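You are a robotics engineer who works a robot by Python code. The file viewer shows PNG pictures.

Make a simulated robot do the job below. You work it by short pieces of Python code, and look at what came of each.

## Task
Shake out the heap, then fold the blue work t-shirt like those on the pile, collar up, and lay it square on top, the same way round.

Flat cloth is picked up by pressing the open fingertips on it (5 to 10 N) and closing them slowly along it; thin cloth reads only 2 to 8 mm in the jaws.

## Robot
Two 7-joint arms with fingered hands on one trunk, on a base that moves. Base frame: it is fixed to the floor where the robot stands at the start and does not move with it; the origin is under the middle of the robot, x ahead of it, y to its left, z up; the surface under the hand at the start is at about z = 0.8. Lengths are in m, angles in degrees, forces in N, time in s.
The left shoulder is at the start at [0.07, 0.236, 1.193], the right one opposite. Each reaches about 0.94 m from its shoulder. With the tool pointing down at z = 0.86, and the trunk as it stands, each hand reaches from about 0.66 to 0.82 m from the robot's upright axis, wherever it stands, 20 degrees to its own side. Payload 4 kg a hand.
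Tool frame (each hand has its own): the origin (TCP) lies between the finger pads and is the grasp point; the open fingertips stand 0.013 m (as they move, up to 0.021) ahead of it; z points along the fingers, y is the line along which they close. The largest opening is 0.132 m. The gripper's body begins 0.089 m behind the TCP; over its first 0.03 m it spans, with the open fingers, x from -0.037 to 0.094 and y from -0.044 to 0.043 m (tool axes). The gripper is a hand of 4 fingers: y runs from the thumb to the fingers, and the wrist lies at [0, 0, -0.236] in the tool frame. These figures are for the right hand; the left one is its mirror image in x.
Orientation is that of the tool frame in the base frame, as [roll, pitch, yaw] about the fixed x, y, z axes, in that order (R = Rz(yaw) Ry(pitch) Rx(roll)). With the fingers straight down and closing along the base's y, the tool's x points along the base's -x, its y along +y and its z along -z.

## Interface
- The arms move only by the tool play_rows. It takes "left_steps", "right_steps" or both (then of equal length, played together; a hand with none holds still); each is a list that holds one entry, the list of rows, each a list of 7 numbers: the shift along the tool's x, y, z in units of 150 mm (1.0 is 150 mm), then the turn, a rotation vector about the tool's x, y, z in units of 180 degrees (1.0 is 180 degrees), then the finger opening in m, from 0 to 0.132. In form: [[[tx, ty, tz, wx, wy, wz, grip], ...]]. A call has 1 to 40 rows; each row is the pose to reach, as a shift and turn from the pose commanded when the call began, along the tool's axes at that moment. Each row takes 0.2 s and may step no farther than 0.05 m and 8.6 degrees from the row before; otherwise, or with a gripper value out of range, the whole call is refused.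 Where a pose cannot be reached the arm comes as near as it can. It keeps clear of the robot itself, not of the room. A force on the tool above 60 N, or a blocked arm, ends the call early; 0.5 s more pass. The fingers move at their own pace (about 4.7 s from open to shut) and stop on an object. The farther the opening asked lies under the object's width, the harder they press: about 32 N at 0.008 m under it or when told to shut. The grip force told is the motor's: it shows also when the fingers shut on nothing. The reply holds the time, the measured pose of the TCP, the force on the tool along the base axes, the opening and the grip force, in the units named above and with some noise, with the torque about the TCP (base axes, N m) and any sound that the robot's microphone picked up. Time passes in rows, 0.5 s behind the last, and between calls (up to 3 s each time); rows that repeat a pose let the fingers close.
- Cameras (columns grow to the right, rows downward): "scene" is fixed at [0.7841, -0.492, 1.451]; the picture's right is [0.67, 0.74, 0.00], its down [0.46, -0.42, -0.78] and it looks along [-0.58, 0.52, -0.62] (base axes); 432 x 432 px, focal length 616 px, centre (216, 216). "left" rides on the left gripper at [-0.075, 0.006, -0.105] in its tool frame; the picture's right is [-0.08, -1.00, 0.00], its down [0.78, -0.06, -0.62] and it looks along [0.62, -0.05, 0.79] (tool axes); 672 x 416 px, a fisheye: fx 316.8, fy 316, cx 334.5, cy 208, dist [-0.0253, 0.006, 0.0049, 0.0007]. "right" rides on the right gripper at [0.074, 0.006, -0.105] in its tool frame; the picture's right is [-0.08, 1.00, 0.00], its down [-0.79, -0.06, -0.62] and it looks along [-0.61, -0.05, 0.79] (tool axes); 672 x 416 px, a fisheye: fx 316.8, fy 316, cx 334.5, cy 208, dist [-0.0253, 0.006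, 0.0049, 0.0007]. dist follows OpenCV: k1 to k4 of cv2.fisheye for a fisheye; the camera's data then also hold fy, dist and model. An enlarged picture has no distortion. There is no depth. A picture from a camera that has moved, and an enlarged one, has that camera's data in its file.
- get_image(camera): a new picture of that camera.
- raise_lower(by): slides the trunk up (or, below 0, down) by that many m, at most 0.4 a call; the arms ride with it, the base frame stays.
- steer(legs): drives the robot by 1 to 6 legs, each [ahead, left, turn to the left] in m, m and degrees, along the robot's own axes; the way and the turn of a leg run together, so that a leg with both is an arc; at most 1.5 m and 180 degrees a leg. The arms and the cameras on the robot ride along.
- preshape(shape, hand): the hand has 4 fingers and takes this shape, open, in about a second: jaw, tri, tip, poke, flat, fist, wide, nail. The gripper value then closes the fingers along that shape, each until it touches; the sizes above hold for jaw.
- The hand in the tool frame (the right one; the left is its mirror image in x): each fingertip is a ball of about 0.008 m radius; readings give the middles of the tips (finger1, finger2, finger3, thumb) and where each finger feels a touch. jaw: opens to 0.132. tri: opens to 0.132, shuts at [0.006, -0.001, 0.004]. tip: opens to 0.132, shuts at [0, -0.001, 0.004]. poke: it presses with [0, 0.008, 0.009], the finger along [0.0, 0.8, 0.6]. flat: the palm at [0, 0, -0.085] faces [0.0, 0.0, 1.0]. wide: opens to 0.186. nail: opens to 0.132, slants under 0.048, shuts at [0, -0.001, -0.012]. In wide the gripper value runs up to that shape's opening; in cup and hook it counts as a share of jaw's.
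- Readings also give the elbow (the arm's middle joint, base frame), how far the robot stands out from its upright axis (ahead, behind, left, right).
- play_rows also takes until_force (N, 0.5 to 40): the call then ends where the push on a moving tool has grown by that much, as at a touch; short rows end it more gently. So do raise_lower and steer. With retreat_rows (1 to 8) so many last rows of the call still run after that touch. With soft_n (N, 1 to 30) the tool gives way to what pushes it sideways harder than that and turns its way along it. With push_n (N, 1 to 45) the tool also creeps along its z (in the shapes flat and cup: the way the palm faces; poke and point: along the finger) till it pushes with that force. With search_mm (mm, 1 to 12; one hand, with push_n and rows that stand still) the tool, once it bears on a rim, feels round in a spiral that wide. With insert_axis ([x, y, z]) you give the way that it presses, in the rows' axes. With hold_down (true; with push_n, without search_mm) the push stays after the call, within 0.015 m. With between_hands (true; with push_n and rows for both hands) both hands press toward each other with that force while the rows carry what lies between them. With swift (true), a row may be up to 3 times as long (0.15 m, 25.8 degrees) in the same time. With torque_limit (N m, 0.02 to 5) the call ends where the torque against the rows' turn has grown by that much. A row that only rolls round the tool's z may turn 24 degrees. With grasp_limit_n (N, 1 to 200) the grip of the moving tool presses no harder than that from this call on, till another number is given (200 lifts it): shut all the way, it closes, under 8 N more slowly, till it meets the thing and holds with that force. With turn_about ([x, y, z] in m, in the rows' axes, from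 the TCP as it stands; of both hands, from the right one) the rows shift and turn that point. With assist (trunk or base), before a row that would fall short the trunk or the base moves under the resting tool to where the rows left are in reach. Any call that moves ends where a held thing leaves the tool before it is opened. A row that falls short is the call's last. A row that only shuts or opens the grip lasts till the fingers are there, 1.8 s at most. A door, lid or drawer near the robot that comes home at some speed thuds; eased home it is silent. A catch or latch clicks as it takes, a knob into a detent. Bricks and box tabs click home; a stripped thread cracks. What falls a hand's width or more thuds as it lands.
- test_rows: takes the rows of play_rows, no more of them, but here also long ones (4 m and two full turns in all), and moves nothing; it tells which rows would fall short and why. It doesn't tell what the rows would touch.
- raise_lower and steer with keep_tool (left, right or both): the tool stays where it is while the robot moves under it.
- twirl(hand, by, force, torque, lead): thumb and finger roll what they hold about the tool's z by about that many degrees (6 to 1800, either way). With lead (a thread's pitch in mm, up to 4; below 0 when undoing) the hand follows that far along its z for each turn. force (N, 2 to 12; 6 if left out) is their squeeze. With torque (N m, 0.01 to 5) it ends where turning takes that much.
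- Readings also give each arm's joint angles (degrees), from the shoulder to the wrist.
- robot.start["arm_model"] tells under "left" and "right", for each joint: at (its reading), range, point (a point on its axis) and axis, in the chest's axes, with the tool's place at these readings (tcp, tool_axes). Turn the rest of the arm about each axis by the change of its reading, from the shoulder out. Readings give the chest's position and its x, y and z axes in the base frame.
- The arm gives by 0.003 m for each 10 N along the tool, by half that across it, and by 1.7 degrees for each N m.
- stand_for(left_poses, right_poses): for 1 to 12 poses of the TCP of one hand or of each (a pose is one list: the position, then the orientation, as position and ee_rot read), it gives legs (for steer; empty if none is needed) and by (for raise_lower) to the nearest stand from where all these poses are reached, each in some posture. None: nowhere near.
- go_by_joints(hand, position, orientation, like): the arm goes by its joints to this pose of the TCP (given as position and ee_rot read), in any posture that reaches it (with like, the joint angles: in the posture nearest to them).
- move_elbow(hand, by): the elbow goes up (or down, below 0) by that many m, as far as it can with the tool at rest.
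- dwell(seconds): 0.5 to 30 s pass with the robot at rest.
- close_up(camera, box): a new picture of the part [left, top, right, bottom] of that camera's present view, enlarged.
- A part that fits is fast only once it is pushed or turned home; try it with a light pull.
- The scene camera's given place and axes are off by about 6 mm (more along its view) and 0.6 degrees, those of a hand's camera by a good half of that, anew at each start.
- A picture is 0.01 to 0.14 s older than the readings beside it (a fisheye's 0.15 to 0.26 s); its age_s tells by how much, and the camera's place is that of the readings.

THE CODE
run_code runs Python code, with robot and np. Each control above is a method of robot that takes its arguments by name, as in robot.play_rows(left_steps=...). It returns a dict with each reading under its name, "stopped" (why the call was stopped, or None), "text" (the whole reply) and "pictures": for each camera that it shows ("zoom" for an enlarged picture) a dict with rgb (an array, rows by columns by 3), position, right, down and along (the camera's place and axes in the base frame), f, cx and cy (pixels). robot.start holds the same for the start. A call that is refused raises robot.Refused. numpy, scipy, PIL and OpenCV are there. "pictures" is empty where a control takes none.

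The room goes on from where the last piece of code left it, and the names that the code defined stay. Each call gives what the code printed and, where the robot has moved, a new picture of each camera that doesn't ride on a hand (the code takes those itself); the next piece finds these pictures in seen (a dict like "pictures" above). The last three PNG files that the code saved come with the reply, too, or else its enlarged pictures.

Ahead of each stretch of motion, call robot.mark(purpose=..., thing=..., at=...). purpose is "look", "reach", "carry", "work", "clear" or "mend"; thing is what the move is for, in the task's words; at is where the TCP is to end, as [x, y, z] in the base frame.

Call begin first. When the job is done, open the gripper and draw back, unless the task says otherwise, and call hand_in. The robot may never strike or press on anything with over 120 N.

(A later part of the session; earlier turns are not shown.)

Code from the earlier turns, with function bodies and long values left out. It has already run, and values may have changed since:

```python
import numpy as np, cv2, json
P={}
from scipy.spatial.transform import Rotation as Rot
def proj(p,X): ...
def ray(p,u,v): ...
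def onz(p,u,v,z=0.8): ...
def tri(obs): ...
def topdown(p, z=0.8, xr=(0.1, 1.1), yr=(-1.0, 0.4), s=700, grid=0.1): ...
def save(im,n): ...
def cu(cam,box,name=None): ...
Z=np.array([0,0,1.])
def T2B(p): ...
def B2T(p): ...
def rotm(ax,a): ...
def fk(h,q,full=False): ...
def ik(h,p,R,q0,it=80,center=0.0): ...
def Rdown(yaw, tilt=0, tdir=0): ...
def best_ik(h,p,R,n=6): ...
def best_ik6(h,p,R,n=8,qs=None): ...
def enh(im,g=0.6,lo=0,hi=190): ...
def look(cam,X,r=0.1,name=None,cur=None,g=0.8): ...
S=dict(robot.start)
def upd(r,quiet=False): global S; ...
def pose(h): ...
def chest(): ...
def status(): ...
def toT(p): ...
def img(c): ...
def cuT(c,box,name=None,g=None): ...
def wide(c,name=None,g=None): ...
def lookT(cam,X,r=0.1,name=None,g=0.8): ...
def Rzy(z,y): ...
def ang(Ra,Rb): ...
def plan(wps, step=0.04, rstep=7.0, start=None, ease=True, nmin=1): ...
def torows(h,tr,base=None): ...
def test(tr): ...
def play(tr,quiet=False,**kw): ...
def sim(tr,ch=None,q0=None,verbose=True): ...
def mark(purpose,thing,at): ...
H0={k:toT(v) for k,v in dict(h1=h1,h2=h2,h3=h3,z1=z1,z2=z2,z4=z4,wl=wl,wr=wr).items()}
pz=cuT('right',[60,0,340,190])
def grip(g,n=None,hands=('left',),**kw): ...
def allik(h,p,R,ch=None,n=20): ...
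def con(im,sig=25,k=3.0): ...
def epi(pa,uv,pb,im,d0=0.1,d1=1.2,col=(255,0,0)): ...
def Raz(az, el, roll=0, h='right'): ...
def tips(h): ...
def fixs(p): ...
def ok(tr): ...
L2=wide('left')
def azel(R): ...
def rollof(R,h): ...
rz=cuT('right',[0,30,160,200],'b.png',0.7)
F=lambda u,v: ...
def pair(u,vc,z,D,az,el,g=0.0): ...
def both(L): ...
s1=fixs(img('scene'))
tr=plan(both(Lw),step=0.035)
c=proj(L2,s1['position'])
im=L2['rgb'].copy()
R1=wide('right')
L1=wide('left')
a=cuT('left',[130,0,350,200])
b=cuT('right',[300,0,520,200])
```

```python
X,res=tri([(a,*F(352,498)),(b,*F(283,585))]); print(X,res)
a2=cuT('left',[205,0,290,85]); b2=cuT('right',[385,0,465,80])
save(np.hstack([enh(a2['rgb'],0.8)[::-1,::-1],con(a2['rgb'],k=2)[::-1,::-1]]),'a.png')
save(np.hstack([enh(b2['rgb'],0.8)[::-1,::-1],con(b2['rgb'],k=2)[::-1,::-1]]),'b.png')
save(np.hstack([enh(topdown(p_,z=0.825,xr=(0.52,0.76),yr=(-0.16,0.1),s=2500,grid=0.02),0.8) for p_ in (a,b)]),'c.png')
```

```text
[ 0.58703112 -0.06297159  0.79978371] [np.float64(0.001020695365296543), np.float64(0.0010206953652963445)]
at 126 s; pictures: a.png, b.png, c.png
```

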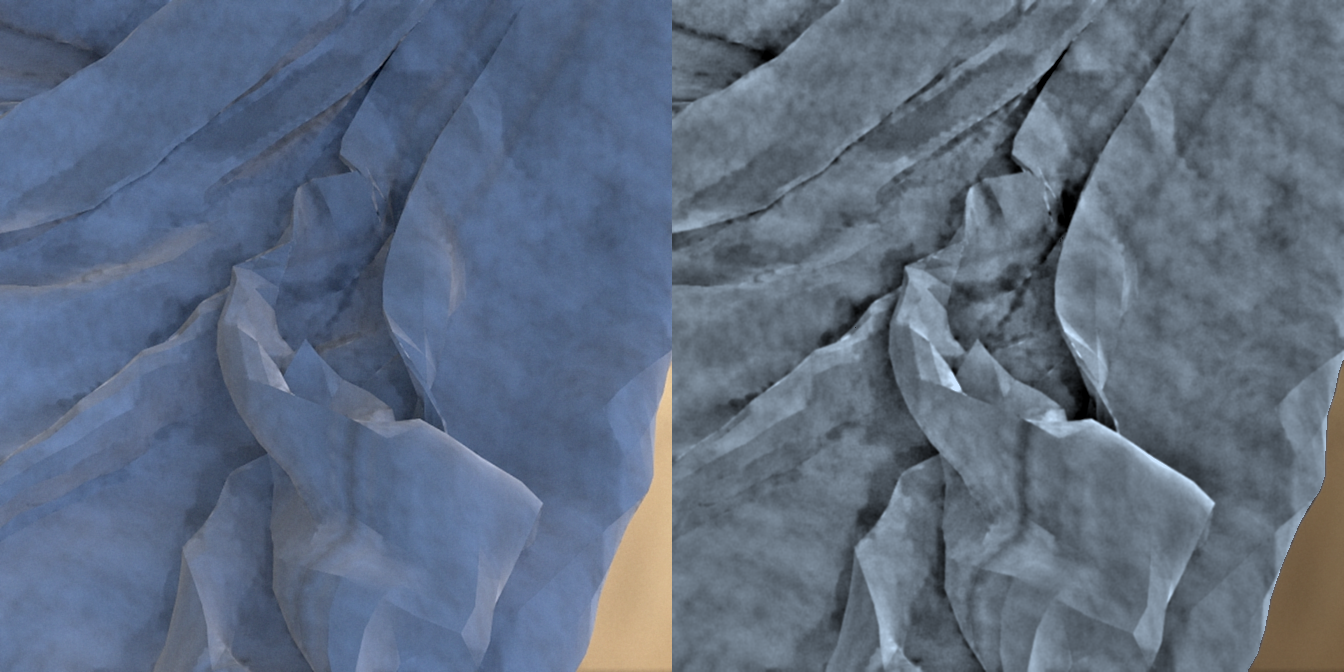

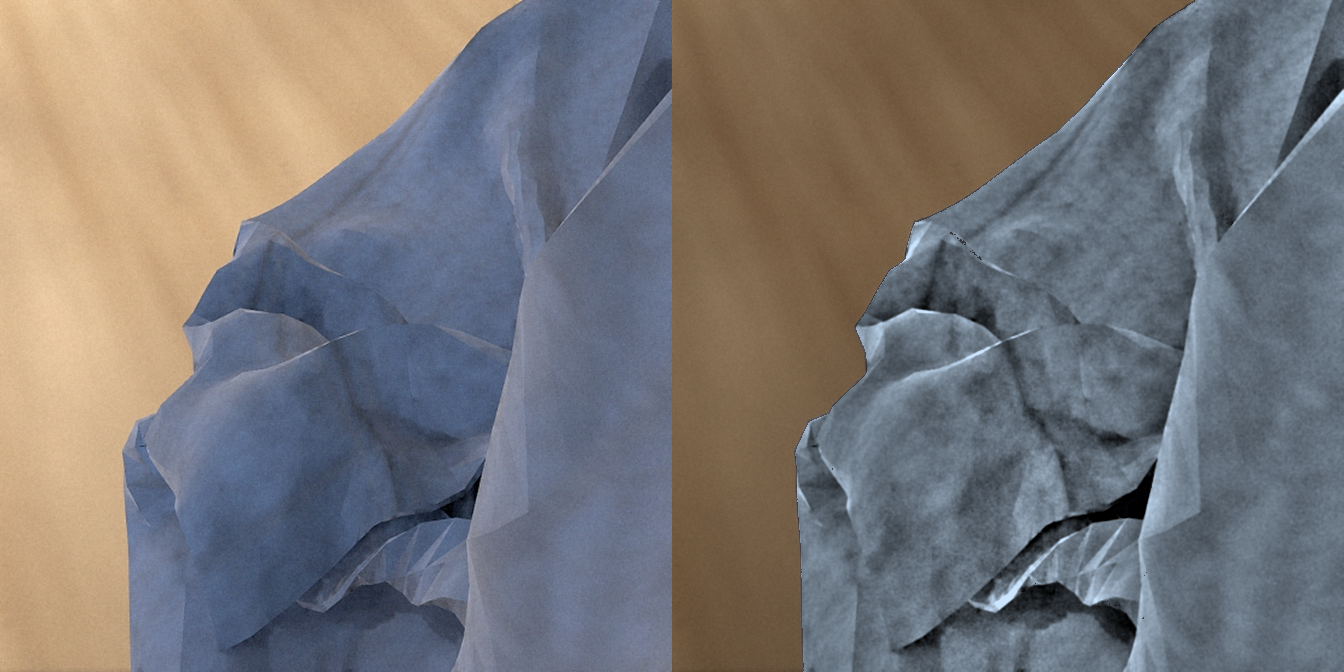

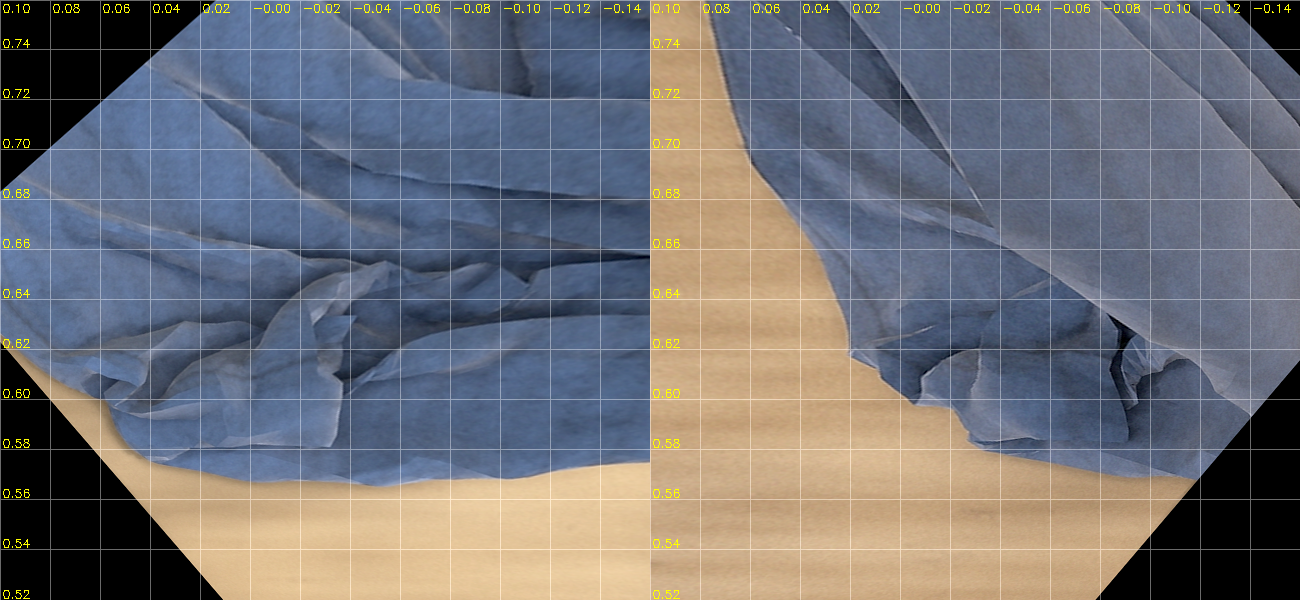

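```python
from scipy.optimize import least_squares
CAL={'left':np.zeros(6),'right':np.zeros(6)}
def corr(p,c):
    p=dict(p); M=np.stack([p['right'],p['down'],p['along']],1)
    p['position']=p['position']+M@c[3:6]; M=M@Rot.from_rotvec(c[:3]).as_matrix()
    p['right'],p['down'],p['along']=M.T; return p
views=[('left',toT(P['left'])),('left',H0['wl']),('left',H0['z1']),('left',L2),('left',L1),('right',toT(P['right'])),('right',H0['wr']),('right',pz),('right',R1),('right',rz),('right',H0['z4'])]
TB=np.array([0.285,1.118,0.338,-1.367,0.8])
def edge_pts(p,tb=TB):
    out=[]; rgb=cv2.GaussianBlur(p['rgb'].astype(np.float32),(0,0),0.7); H,W=rgb.shape[:2]
    sat=(rgb[...,0]-rgb[...,2])/(rgb[...,0]+5)
    for e in range(4):
        if e<2: X=np.stack([np.full(60,tb[e]),np.linspace(tb[3]+0.03,tb[2]-0.03,60),np.full(60,tb[4])],1); nd=np.array([1 if e==0 else -1,0,0]); td=np.array([0,1,0])
        else: X=np.stack([np.linspace(tb[0]+0.03,tb[1]-0.03,30),np.full(30,tb[e]),np.full(30,tb[4])],1); nd=np.array([0,-1 if e==2 else 1,0]); td=np.array([1,0,0])
        for x in X:
            q=proj(p,x); t=proj(p,x+0.005*td)-q; qi=proj(p,x+0.005*nd)-q
            if not(16<q[0]<W-16 and 16<q[1]<H-16): continue
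            n=np.array([-t[1],t[0]]); n/=np.linalg.norm(n); n*=np.sign(n@qi)
            rr=max(8,int(0.03*p['f'])); s=np.arange(-rr,rr+.01,0.5); uv=(q+s[:,None]*n).astype(np.float32)
            if uv.min()<1 or uv[:,0].max()>W-2 or uv[:,1].max()>H-2: continue
            v=cv2.remap(sat,uv[None,:,0],uv[None,:,1],cv2.INTER_LINEAR)[0]; br=cv2.remap(rgb[...,0],uv[None,:,0],uv[None,:,1],cv2.INTER_LINEAR)[0]
            gr=v[4:]-v[:-4]; k=gr.argmax()
            if k<3 or k>len(gr)-5 or gr[k]<0.10 or v[k+6:].min()<0.25 or br.min()<90 or v[:k-1].max()>0.3 or v.min()<-0.02: continue
            out.append((e,*uv[k+2]))
    return out
obs=[(h,p,edge_pts(p)) for h,p in views]
print([(h,[sum(o[0]==e for o in O) for e in range(4)]) for h,p,O in obs])
def resid(x,obs,pr=False):
    cal={'left':x[:6],'right':x[6:12]}; tb=x[12:17]; yaw=x[17]; Rz=rotm(Z,yaw); r=[]
    for i,(h,p,O) in enumerate(obs):
        pc=corr(p,cal[h]); rv=[]
        for e,u_,v_ in O:
            a_=np.array([tb[e],0,tb[4]]) if e<2 else np.array([0,tb[e],tb[4]]); td=Rz@(np.array([0,1,0]) if e<2 else np.array([1,0,0]))
            n=np.cross(Rz@a_-pc['position'],td); n/=np.linalg.norm(n); rv.append(ray(pc,u_,v_)@n)
        r+=list(np.array(rv)/0.006/np.sqrt(max(len(rv),1)/4))
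        if pr and rv: print(h,len(rv),np.degrees(np.median(np.abs(rv))).round(2))
    for c in cal.values(): r+=list(c[:3]/0.007)+list(c[3:]/0.004)
    return np.array(r)
x0=np.r_[np.zeros(12),TB,0]; resid(x0,obs,True)
sol=least_squares(resid,x0,args=(obs,),loss='soft_l1',x_scale=0.01); x=sol.x; print(); resid(x,obs,True)
print(np.degrees(x[:3]).round(2),x[3:6].round(4),np.degrees(x[6:9]).round(2),x[9:12].round(4),x[12:17].round(4),np.degrees(x[17]))
```

```text
[('left', [28, 0, 5, 4]), ('left', [29, 0, 6, 10]), ('left', [27, 0, 0, 11]), ('left', [34, 16, 0, 1]), ('left', [22, 3, 5, 0]), ('right', [6, 38, 6, 0]), ('right', [20, 45, 7, 0]), ('right', [20, 0, 0, 0]), ('right', [8, 7, 2, 0]), ('right', [0, 0, 0, 0]), ('right', [0, 0, 0, 0])]
left 37 0.24
left 45 0.2
left 38 0.23
left 51 0.47
left 30 0.71
right 50 0.08
right 72 0.12
right 20 0.4
right 17 0.68

left 37 0.07
left 45 0.03
left 38 0.05
left 51 0.36
left 30 0.02
right 50 0.13
right 72 0.13
right 20 0.07
right 17 0.1
[-0.42 -0.04 -0.61] [ 0.0009 -0.0014 -0.0029] [ 0.74  0.22 -0.01] [ 0.0007 -0.0006  0.003 ] [ 0.2718  1.1141  0.3401 -1.4129  0.7838] 0.3746146497494298
at 126 s; pictures: none, as the robot has not moved
```

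```python
CAL={'left':x[:6].copy(),'right':x[6:12].copy()}
def fixc(c,p): return fixs(p) if c=='scene' else corr(p,CAL[c])
def img(c): return fixc(c,toT(robot.get_image(camera=c)['pictures'][c]))
def cuT(c,box,name=None,g=None):
    z=fixc(c,toT(robot.close_up(camera=c,box=[int(round(b)) for b in box])['pictures']['zoom']))
    if name: save(enh(z['rgb'],g) if g else z['rgb'],name)
    return z
a2c,b2c=fixc('left',a2),fixc('right',b2)
for nm,ua,ub in [('corner',(541,505),(226,648)),('seam end',(356,420),(397,517)),('seam kink',(348,520),(352,408)),('fold',(465,632),(162,405)),('back hem',(262,390),(490,435))]:
    X,res=tri([(a2c,*F(*ua)),(b2c,*F(*ub))]); print(nm,X.round(4),np.round(res,4))
Rg=Rdown(180)
tr=plan({'left':[([0.61,0.05,0.98],Rdown(190,20,-70),0.05),([0.612,-0.035,0.90],Rg,0.05)]},step=0.03); sim(tr); print(ok(tr))
```

```text
corner [ 0.5851 -0.0679  0.7991] [0.0004 0.0004]
seam end [ 0.622  -0.0616  0.7999] [0.0019 0.0019]
seam kink [ 0.6185 -0.0321  0.8018] [0.0032 0.0032]
fold [ 0.5875 -0.0124  0.8095] [0.001 0.001]
back hem [ 0.6434 -0.0554  0.7999] [0.0008 0.0008]
left 11 rows err 0.0 margin 12.2 (0, 4) jump 18 q [71, 10, -109, 91, -68, -19, -9]
True
at 126 s; pictures: scene
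```

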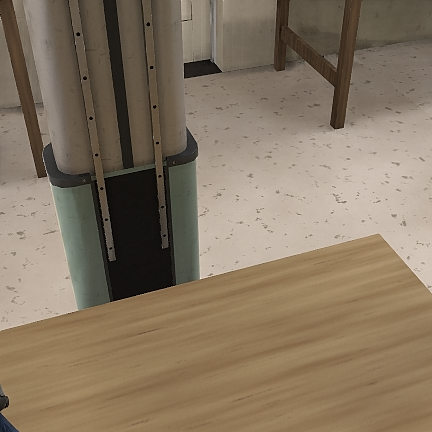

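```python
tr=plan({'left':[([0.61,0.05,0.97],Rdown(190,20,-70),0.055),([0.61,-0.03,0.865],Rg,0.055)]},step=0.03)
if ok(tr):
    mark('mend','dropped hem corner of the t-shirt',[0.61,-0.035,0.805]); play(tr)
    lh=cuT('left',[180,0,490,260]); save(enh(lh['rgb'],0.7)[::-1,::-1].copy(),'a.png')
    save(enh(topdown(lh,z=0.80,xr=(0.52,0.72),yr=(-0.14,0.1),s=3500,grid=0.02),0.7),'b.png')
```

```text
t 128.2 stopped None chest [ 0.208 -0.04   1.443] head 0.0
  left [ 0.6094 -0.0317  0.8653] z [ 0.01 -0.   -1.  ] y [-1.    0.   -0.01] w 0.0554 gf 0.1 F [ 0.4 -0.3  0. ] q [72, 8, -117, 88, -60, -18, -10]
  right [ 0.612  -0.2666  1.0603] z [ 0.4   0.58 -0.7 ] y [-0.82  0.57  0.  ] w 0.0 gf 32.3 F [-0.2  0.2 -0.9] q [90, 88, -129, 132, -17, -5, -30]
at 128 s; pictures: scene, a.png, b.png
```

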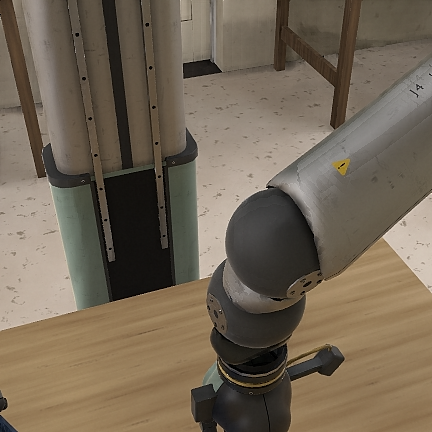

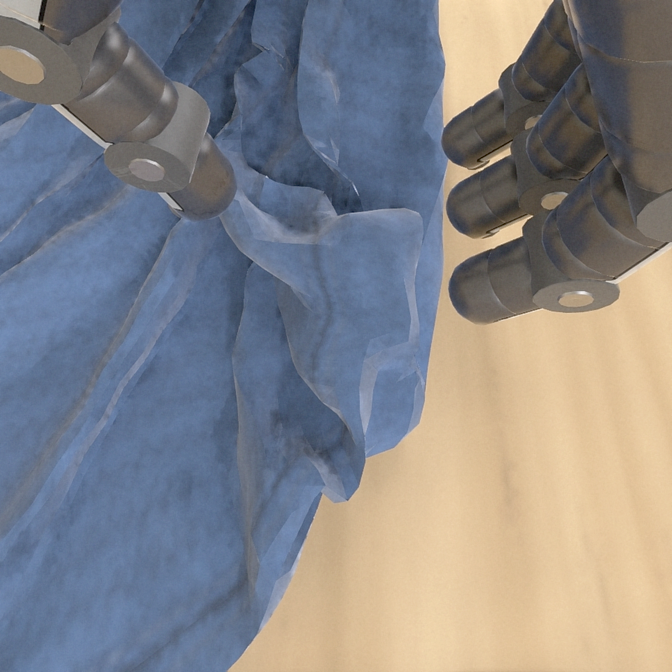

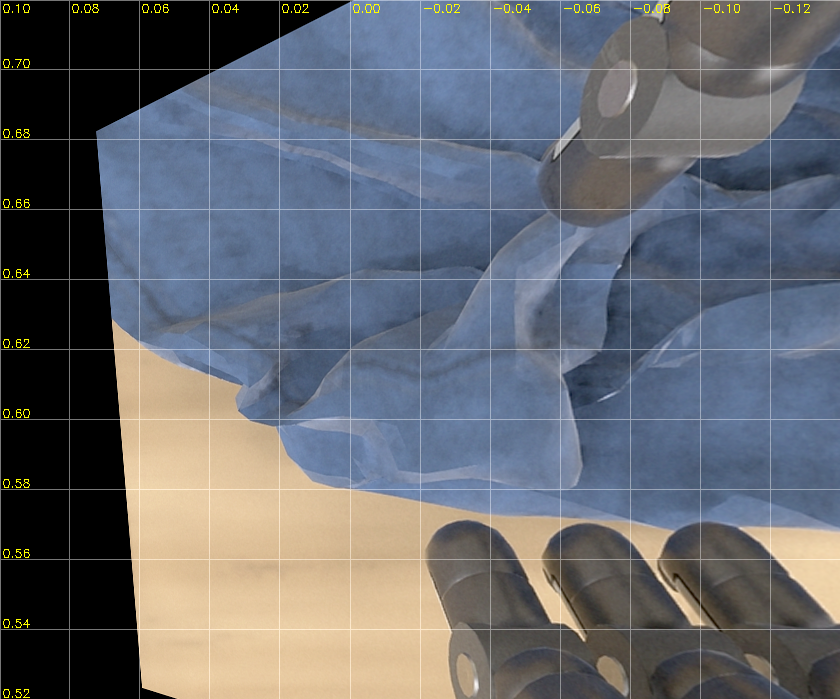

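```python
for nm,ua,ub in [('corner',(541,505),(420,212)),('seam end',(356,420),(320,240)),('seam kink',(348,520),(325,310))]:
    X,res=tri([(a2c,*F(*ua)),(lh,*F(*ub))]); print(nm,X.round(4),np.round(res,4))
Rg=Rdown(180)
tr={'left':[(np.array(p_),Rg,0.036) for p_ in [(0.615,-0.033,0.85),(0.618,-0.035,0.835),(0.618,-0.035,0.825),(0.618,-0.035,0.818),(0.618,-0.035,0.812),(0.618,-0.035,0.808),(0.618,-0.035,0.804),(0.618,-0.035,0.80)]]}
r=play(tr,until_force=2.0); print(r['text'][:700])
lh=cuT('left',[180,0,490,260]); save(enh(lh['rgb'],0.7)[::-1,::-1].copy(),'a.png')
```

```text
corner [ 0.5825 -0.0602  0.8059] [0.0012 0.0012]
seam end [ 0.6174 -0.0383  0.8192] [0.0004 0.0004]
seam kink [ 0.6125 -0.0169  0.8138] [0.0009 0.0009]
t 131.0 stopped stopped in row 6 (left hand): the force on the tool changed by as much as was asked; the commanded pose now lies on the row's line, as far along as the tool got chest [ 0.208 -0.04   1.443] head 0.0
  left [ 0.6183 -0.0346  0.8184] z [-0.01  0.   -1.  ] y [-1.   -0.    0.01] w 0.0369 gf 0.0 F [ 0.4 -0.6  2.3] q [67, 5, -119, 78, -56, -16, -16]
  right [ 0.6122 -0.2669  1.0603] z [ 0.41  0.58 -0.7 ] y [-0.82  0.57  0.  ] w 0.0 gf 31.8 F [-0.1  0.2 -0.8] q [90, 88, -129, 132, -17, -5, -30]
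time_s: 131.0
left_position: [0.5635, -0.2568, 0.8184]
left_ee_rot: [179.5, 0.2, -111.3]
left_ft_force: [0.2, -0.7, 2.3]
left_ft_torque: [0.11, 0.01, 0.02]
left_width: 0.0369
left_grip_force: 0.0
left_shape: jaw
left_fingertips: [[-0.0228, 0.0257, 0.0048], [-0.0007, 0.0262, 0.0047], [0.0231, 0.026, 0.0054], [-0.0001, -0.0279, 0.0037]]
left_joint angles: [66.8, 4.6, -118.9, 77.6, -55.7, -16.1, -16.0]
left_elbow: [0.6219, -0.0308, 1.2911]
right_position: [0.4734, -0.471, 1.0603]
right_ee_rot: [180.0, 45.2, -146.2]
right_ft_force: [0.0, 0.2, -0.8]
right_ft_torque: [0.05, -0.05, -0.05]
right_width: 0.0
right_grip_force: 31.8
right_shape: jaw
right_fingertips: [[0.0226, -0.0141, -0.0036], [0.001,
at 131 s; pictures: scene, a.png
```

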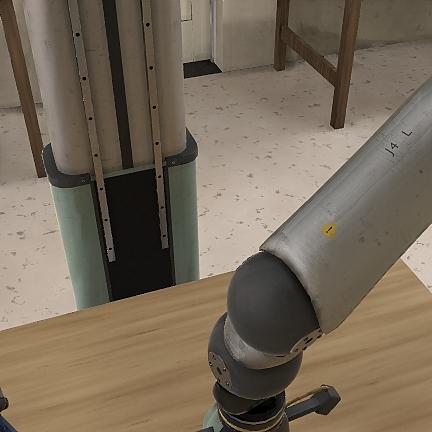

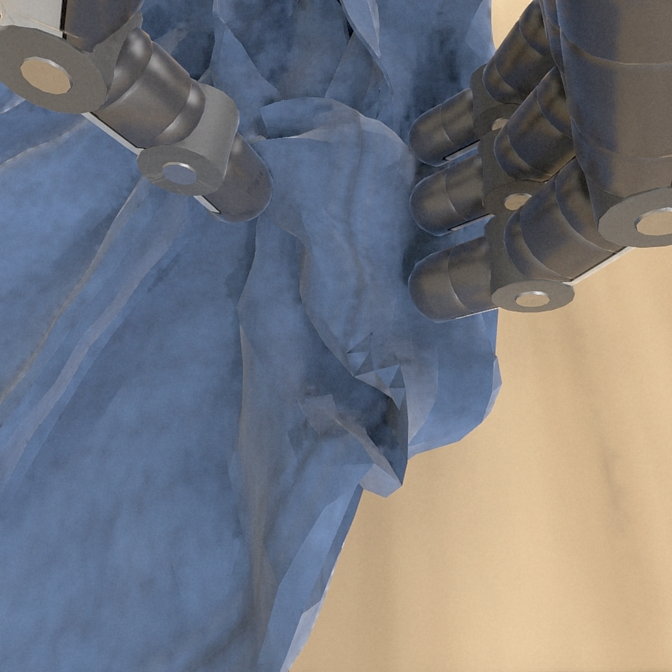

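```python
p,R=pose('left')
r=play({'left':[(p,R,g_) for g_ in (0.028,0.02,0.012,0.004,0.0,0.0)]}); print(S['left_fingertips'])
tr=plan({'left':[([0.612,0.0,0.87],Rdown(183,8,-70),0),([0.60,0.07,0.95],Rdown(190,22,-70),0)]},step=0.025)
if ok(tr):
    play(tr); print(S['left_fingertips'])
    a=cuT('left',[180,0,490,300]); b=cuT('right',[330,0,560,230])
    save(np.hstack([enh(a['rgb'],0.7)[::-1,::-1],enh(b['rgb'],0.7)[::-1,::-1]]),'a.png')
```

```text
t 133.0 stopped None chest [ 0.208 -0.04   1.443] head 0.0
  left [ 0.6183 -0.0345  0.8187] z [-0.01  0.   -1.  ] y [-1.   -0.    0.01] w 0.0094 gf 31.9 F [ 0.3 -0.6  2.5] q [67, 5, -119, 78, -56, -16, -16]
  right [ 0.6119 -0.2668  1.0604] z [ 0.41  0.58 -0.7 ] y [-0.82  0.57  0.  ] w 0.0 gf 31.9 F [ 0.1  0.  -0.9] q [90, 88, -129, 132, -17, -5, -30]
[[-0.0232, -0.0006, -0.0002], [0.0003, 0.016, 0.0049], [0.0232, 0.006, 0.0024], [0.0005, -0.004, -0.0022]]
t 135.8 stopped None chest [ 0.208 -0.04   1.443] head 0.0
  left [0.5988 0.0714 0.9481] z [ 0.13 -0.35 -0.93] y [-0.98 -0.19 -0.07] w 0.006 gf 31.9 F [ 0.4 -0.1 -0.3] q [76, 48, -117, 120, -37, -23, -22]
  right [ 0.6122 -0.2663  1.0605] z [ 0.4   0.58 -0.7 ] y [-0.82  0.57  0.  ] w 0.0 gf 31.9 F [-0.1  0.2 -0.6] q [90, 88, -129, 132, -17, -5, -30]
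[[-0.0229, -0.0047, -0.0029], [-0.0003, 0.0153, 0.0057], [0.0228, 0.0042, 0.0034], [-0.0007, -0.0032, -0.0003]]
at 136 s; pictures: scene, a.png
```

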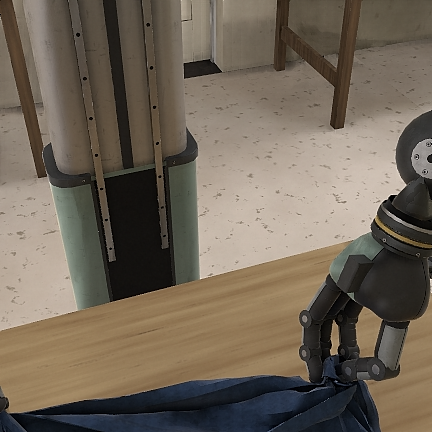

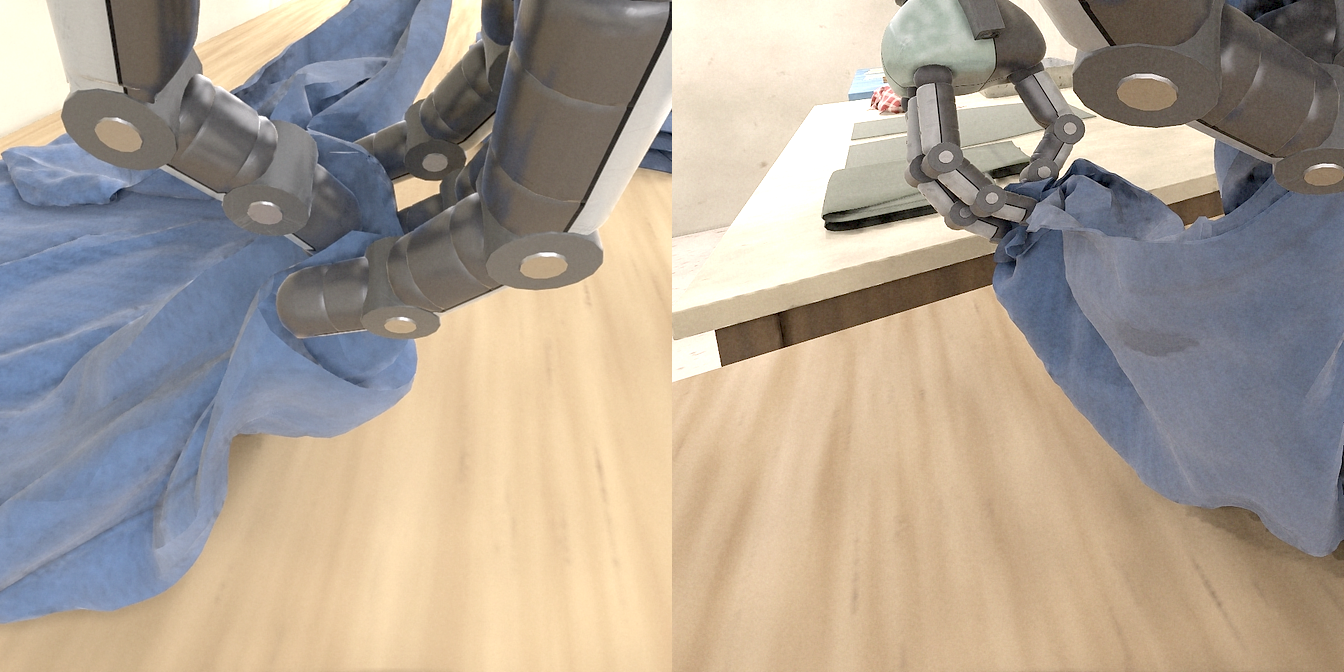

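```python
tr=plan({'left':[([0.605,0.125,1.06],Raz(-65,-55,-180,h='left'),0)]},step=0.025)
if ok(tr):
    play(tr); print(S['left_fingertips'])
    a=cuT('left',[130,0,540,300]); b=cuT('right',[230,0,560,230])
    save(np.hstack([enh(a['rgb'],0.7)[::-1,::-1],enh(b['rgb'],0.7)[::-1,::-1]]),'a.png')
    s_=cuT('scene',[150,150,432,432],'b.png',0.6)
```

```text
t 138.0 stopped None chest [ 0.208 -0.039  1.443] head 0.0
  left [0.6041 0.1242 1.0603] z [ 0.24 -0.52 -0.82] y [-0.91 -0.42 -0.  ] w 0.0029 gf 32.3 F [ 0.4 -1.7 -0.6] q [84, 74, -113, 134, -34, -12, -19]
  right [ 0.6122 -0.2658  1.0604] z [ 0.41  0.58 -0.7 ] y [-0.82  0.57  0.  ] w 0.0 gf 31.8 F [0.3 1.8 0.3] q [90, 88, -129, 132, -17, -5, -30]
[[-0.0233, -0.0061, -0.0012], [-0.0005, 0.017, 0.0073], [0.022, 0.0074, 0.0051], [0.0002, -0.0024, -0.0009]]
at 139 s; pictures: scene, a.png, b.png
```

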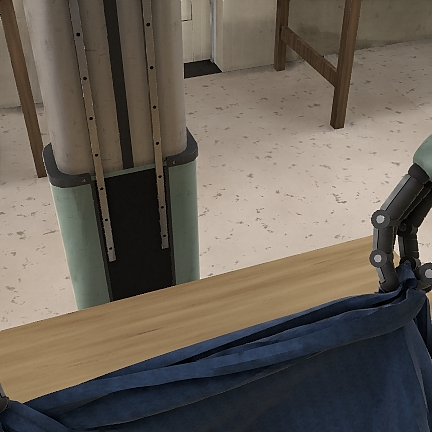

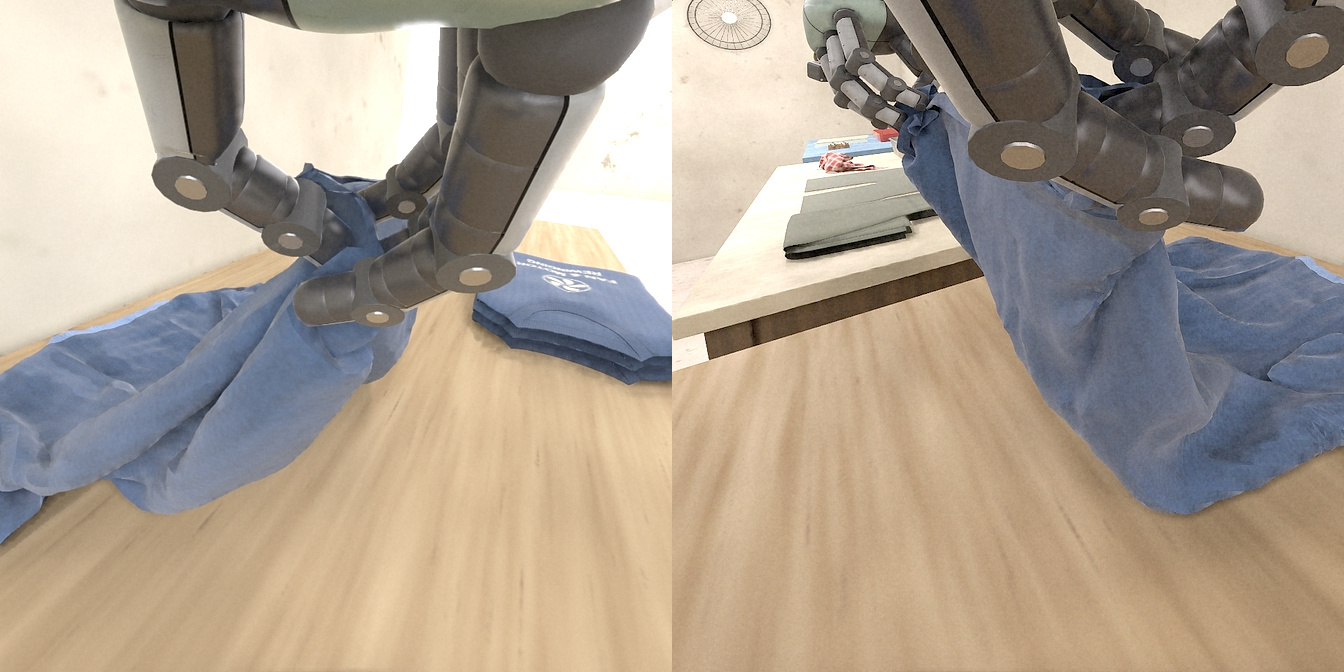

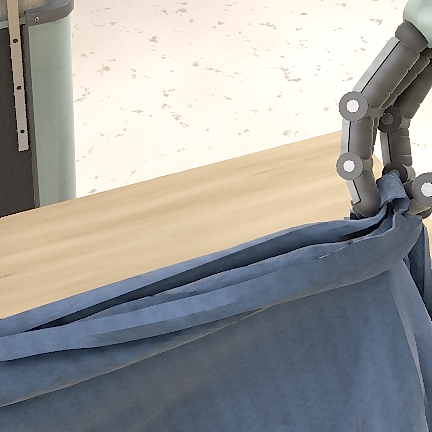

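```python
mark('work','blue work t-shirt',[0.345,0.125,0.83])
upd(robot.steer(legs=[[-0.16,0,0]]),True); status()
RLf=Rdown(185,16,-40); RRf=Rdown(175,16,40)
tr=plan({'left':[([0.40,0.127,0.94],Rdown(195,27,-55),0),([0.345,0.13,0.835],RLf,0)],'right':[([0.385,-0.264,0.94],Rdown(160,30,50),0),([0.325,-0.262,0.83],RRf,0)]},step=0.03)
sim(tr)
if ok(tr):
    play(tr); print(S['left_fingertips'])
    R1=wide('right'); L1=wide('left'); save(np.hstack([enh(L1['rgb'],0.9)[::-1,::-1],enh(R1['rgb'],0.9)[::-1,::-1]]),'a.png')
    save(np.hstack([topdown(p_,z=0.795,xr=(0.25,1.2),yr=(-0.55,0.45),s=650) for p_ in (L1,R1)]),'b.png')
```

```text
t 140.6 stopped None chest [ 0.052 -0.039  1.443] head -0.4
  left [0.4495 0.1234 1.06  ] z [ 0.24 -0.52 -0.82] y [-0.91 -0.42  0.  ] w 0.0026 gf 31.8 F [ 0.4 -1.6 -0.5] q [84, 74, -113, 134, -34, -12, -19]
  right [ 0.456  -0.2673  1.0603] z [ 0.41  0.58 -0.7 ] y [-0.82  0.57  0.  ] w 0.0 gf 31.8 F [ 0.5  1.6 -0.5] q [90, 88, -129, 132, -17, -5, -30]
left 10 rows err 0.0 margin 11.0 (0, 4) jump 22 q [12, 55, -69, 117, -29, -50, -70]
right 10 rows err 0.0 margin 12.7 (0, 4) jump 33 q [7, 63, -69, 118, -22, -43, -76]
t 143.2 stopped None chest [ 0.053 -0.039  1.444] head -0.4
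  left [0.3448 0.1293 0.8349] z [ 0.21 -0.18 -0.96] y [-0.98 -0.11 -0.19] w 0.0023 gf 32.3 F [-0.2 -1.8 -0.1] q [56, 50, -123, 117, -16, -46, -48]
  right [ 0.3255 -0.2617  0.8299] z [ 0.22  0.18 -0.96] y [-0.97  0.11 -0.2 ] w 0.0 gf 31.8 F [ 0.7  2.  -0.2] q [51, 60, -122, 118, -8, -42, -61]
[[-0.0225, -0.0072, -0.0015], [-0.0005, 0.017, 0.0073], [0.0232, 0.0064, 0.0036], [0.0002, -0.0024, -0.0009]]
at 143 s; pictures: scene, a.png, b.png
```

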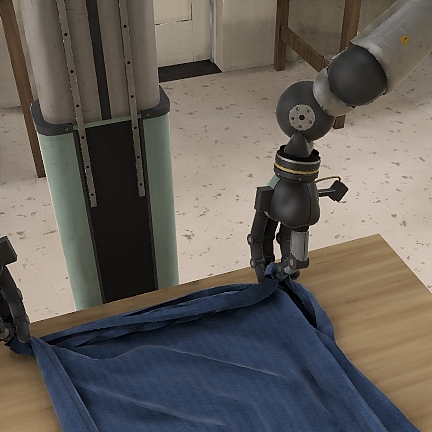

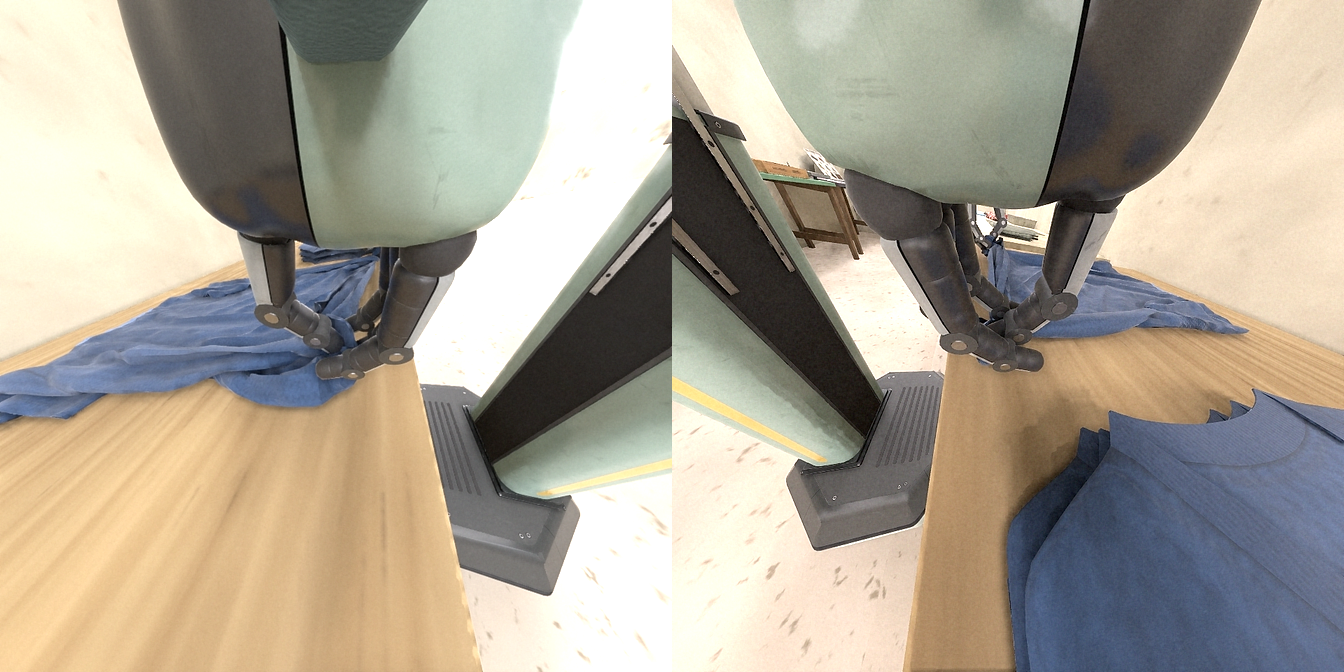

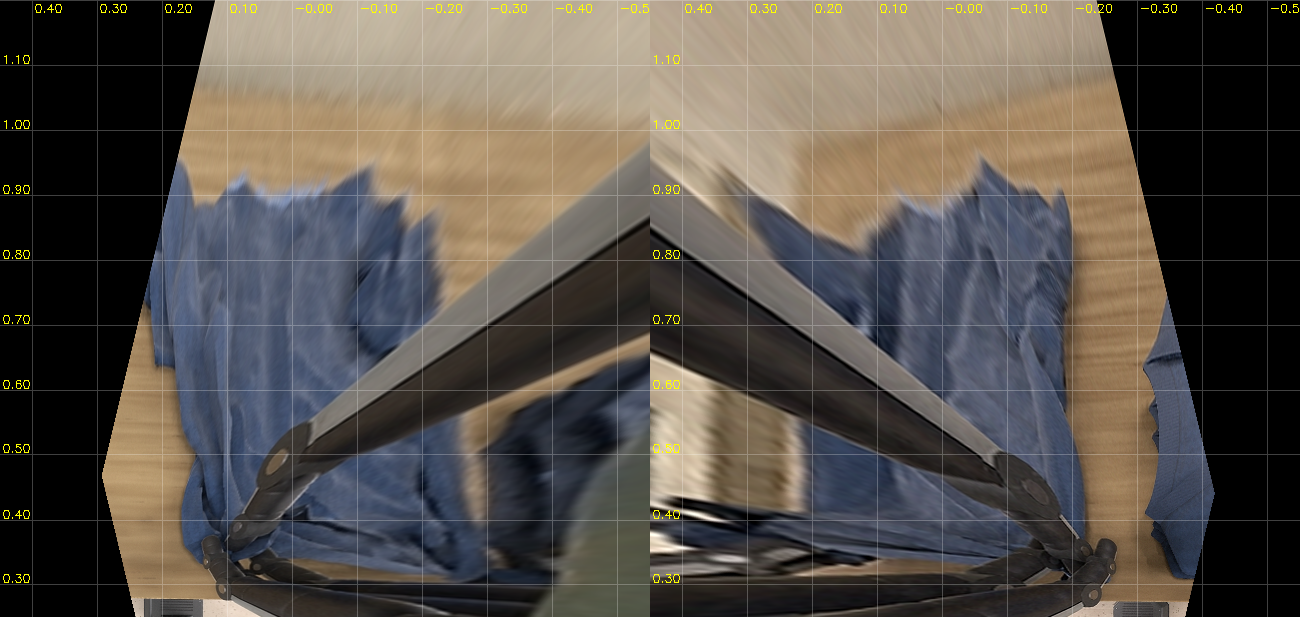

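```python
s_=cuT('scene',[220,240,370,390]); s2_=cuT('scene',[0,280,150,430])
save(np.hstack([cv2.resize(enh(s['rgb'],0.55),(672,672),interpolation=cv2.INTER_CUBIC) for s in (s2_,s_)]),'a.png')
a=cuT('left',[240,20,580,260]); save(enh(a['rgb'],0.7)[::-1,::-1].copy(),'b.png')
```

```text
at 144 s; pictures: a.png, b.png
```

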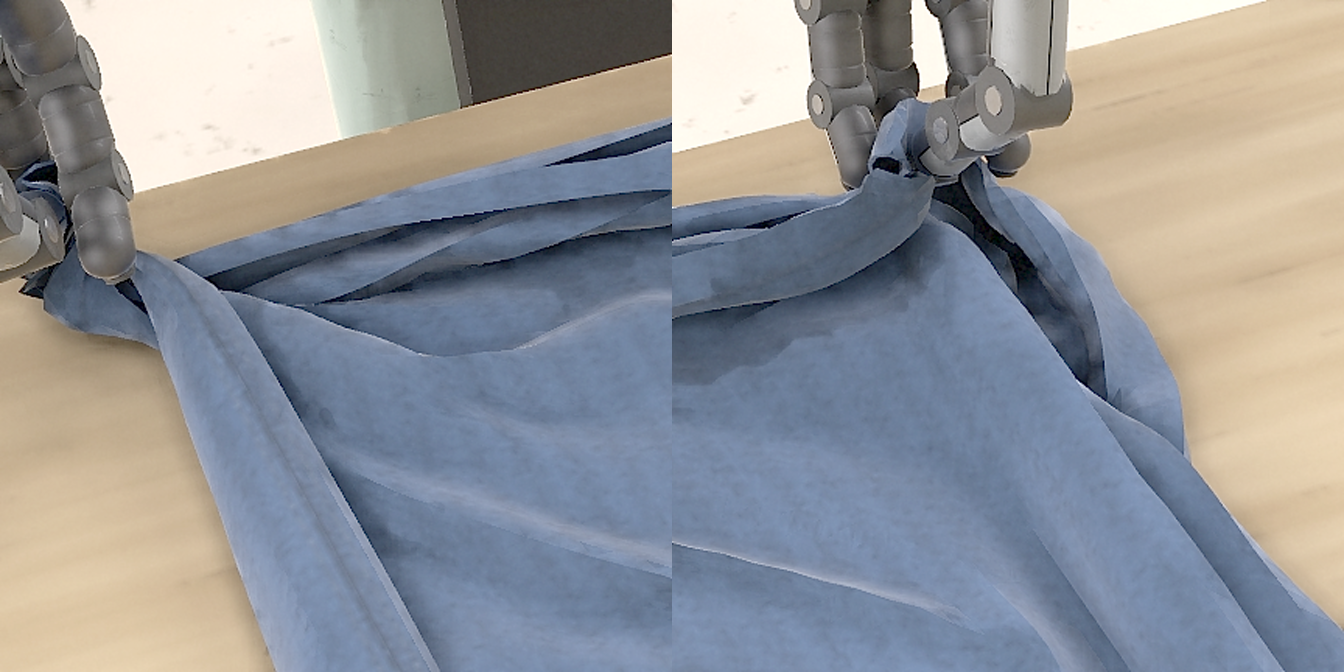

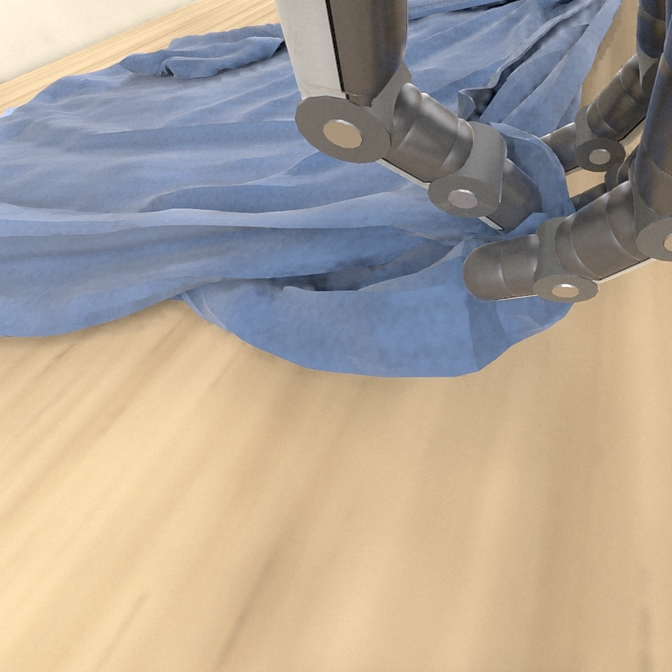

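```python
p,R=pose('left')
mark('mend','left hem corner of the t-shirt',p+np.array([-0.015,0.055,0]))
tr={'left':[(p+np.array([-0.015,0.055,0.0])*k/8,R,0.0) for k in range(1,9)]}
r=play(tr,grasp_limit_n=5,until_force=5); print(S['left_fingertips'])
s_=cuT('scene',[220,220,390,390],'a.png',0.55)
a=cuT('left',[240,20,580,260]); save(enh(a['rgb'],0.7)[::-1,::-1].copy(),'b.png')
```

```text
t 146.6 stopped None chest [ 0.052 -0.039  1.444] head -0.4
  left [0.3298 0.1846 0.8355] z [ 0.21 -0.18 -0.96] y [-0.98 -0.1  -0.19] w 0.0003 gf 5.3 F [ 0.6 -2.4 -0.2] q [52, 61, -123, 119, -10, -41, -60]
  right [ 0.3253 -0.2616  0.8303] z [ 0.21  0.18 -0.96] y [-0.97  0.11 -0.2 ] w 0.0 gf 32.2 F [ 0.2  2.8 -0.2] q [51, 60, -122, 118, -8, -41, -61]
[[-0.0232, 0.0027, 0.0041], [0.0004, 0.0109, 0.0066], [0.0229, 0.0059, 0.0052], [-0.0004, -0.008, 0.0029]]
at 147 s; pictures: scene, a.png, b.png
```

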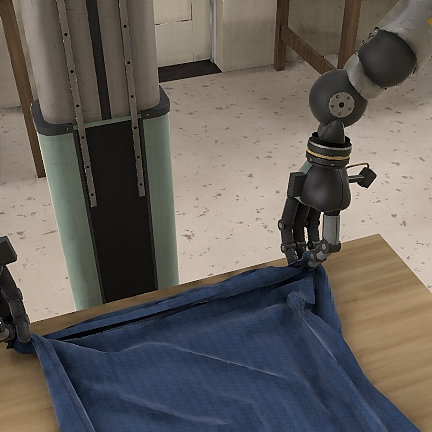

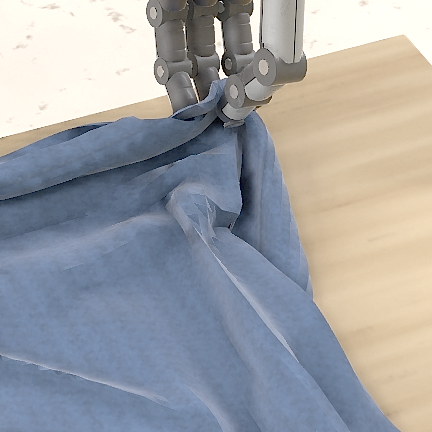

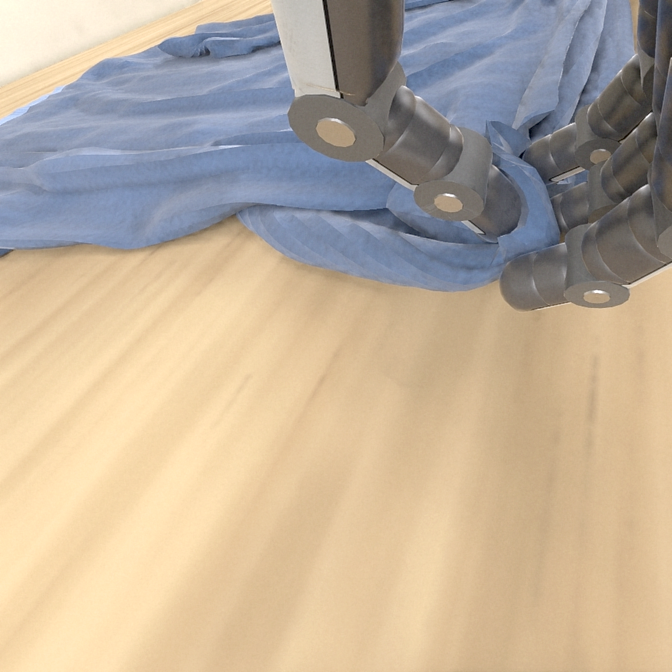

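```python
vc=-0.036; D=0.44
def pr2(u,z,RL_,RR_,D=D,g=0.0): return ([u,vc+D/2,z],RL_,g),([u,vc-D/2,z],RR_,g)
Lw=[pr2(0.40,0.97,Rdown(190,28,-45),Rdown(170,28,45)),pr2(0.56,1.14,Rdown(195,42,-45),Rdown(165,42,45)),
    pr2(0.42,0.95,Rdown(187,42,-28),Rdown(173,42,28)),pr2(0.325,0.825,Rdown(182,42,-12),Rdown(178,42,12))]
tr=plan(both(Lw),step=0.035); sim(tr); print(ok(tr))
```

```text
left 24 rows err 0.0001 margin 9.7 (6, 4) jump 29 q [-8, 55, -81, 110, 48, -29, -127]
right 24 rows err 0.0001 margin 9.8 (6, 4) jump 29 q [-8, 54, -81, 110, 48, -29, -128]
True
at 147 s; pictures: scene
```

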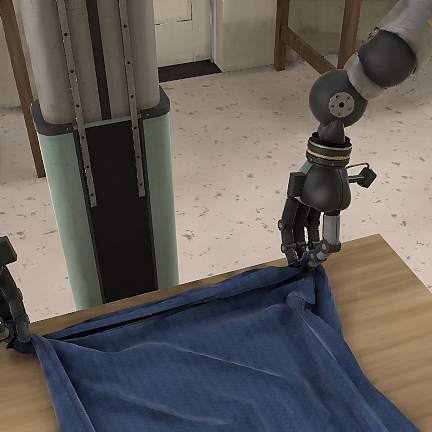

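```python
Lw=[pr2(0.43,0.97,Rdown(190,28,-45),Rdown(170,28,45)),pr2(0.60,1.14,Rdown(195,42,-45),Rdown(165,42,45)),
    pr2(0.43,0.95,Rdown(187,42,-28),Rdown(173,42,28)),pr2(0.325,0.825,Rdown(182,42,-12),Rdown(178,42,12))]
tr=plan(both(Lw),step=0.035)
if ok(tr):
    mark('work','blue work t-shirt',[0.325,0.184,0.825]); play(tr,grasp_limit_n=20); print(S['left_fingertips'],S['right_fingertips'])
    R1=wide('right'); L1=wide('left'); save(np.hstack([enh(L1['rgb'],0.9)[::-1,::-1],enh(R1['rgb'],0.9)[::-1,::-1]]),'a.png')
    s_=cuT('scene',[0,120,432,432]); save(cv2.resize(enh(s_['rgb'],0.55),None,fx=2,fy=2,interpolation=cv2.INTER_CUBIC),'b.png')
```

```text
t 152.8 stopped None chest [ 0.052 -0.039  1.444] head -0.4
  left [0.3244 0.1841 0.8248] z [ 0.66 -0.14 -0.74] y [-0.75 -0.09 -0.65] w 0.0 gf 20.0 F [ 0.6 -1.3 -0.2] q [22, 52, -123, 108, 64, -37, -116]
  right [ 0.324  -0.2556  0.8258] z [ 0.65  0.14 -0.74] y [-0.76  0.08 -0.65] w 0.0 gf 20.1 F [-0.4  2.6  2.8] q [22, 51, -122, 108, 64, -38, -117]
[[-0.0228, -0.0051, 0.001], [-0.0005, 0.0127, 0.0067], [0.0228, -0.002, 0.0016], [0.0001, -0.0038, 0.001]] [[0.0229, -0.01, 0.0003], [-0.0007, 0.019, 0.0116], [-0.0235, -0.01, 0.0006], [-0.0003, 0.0098, -0.0031]]
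at 153 s; pictures: scene, a.png, b.png
```

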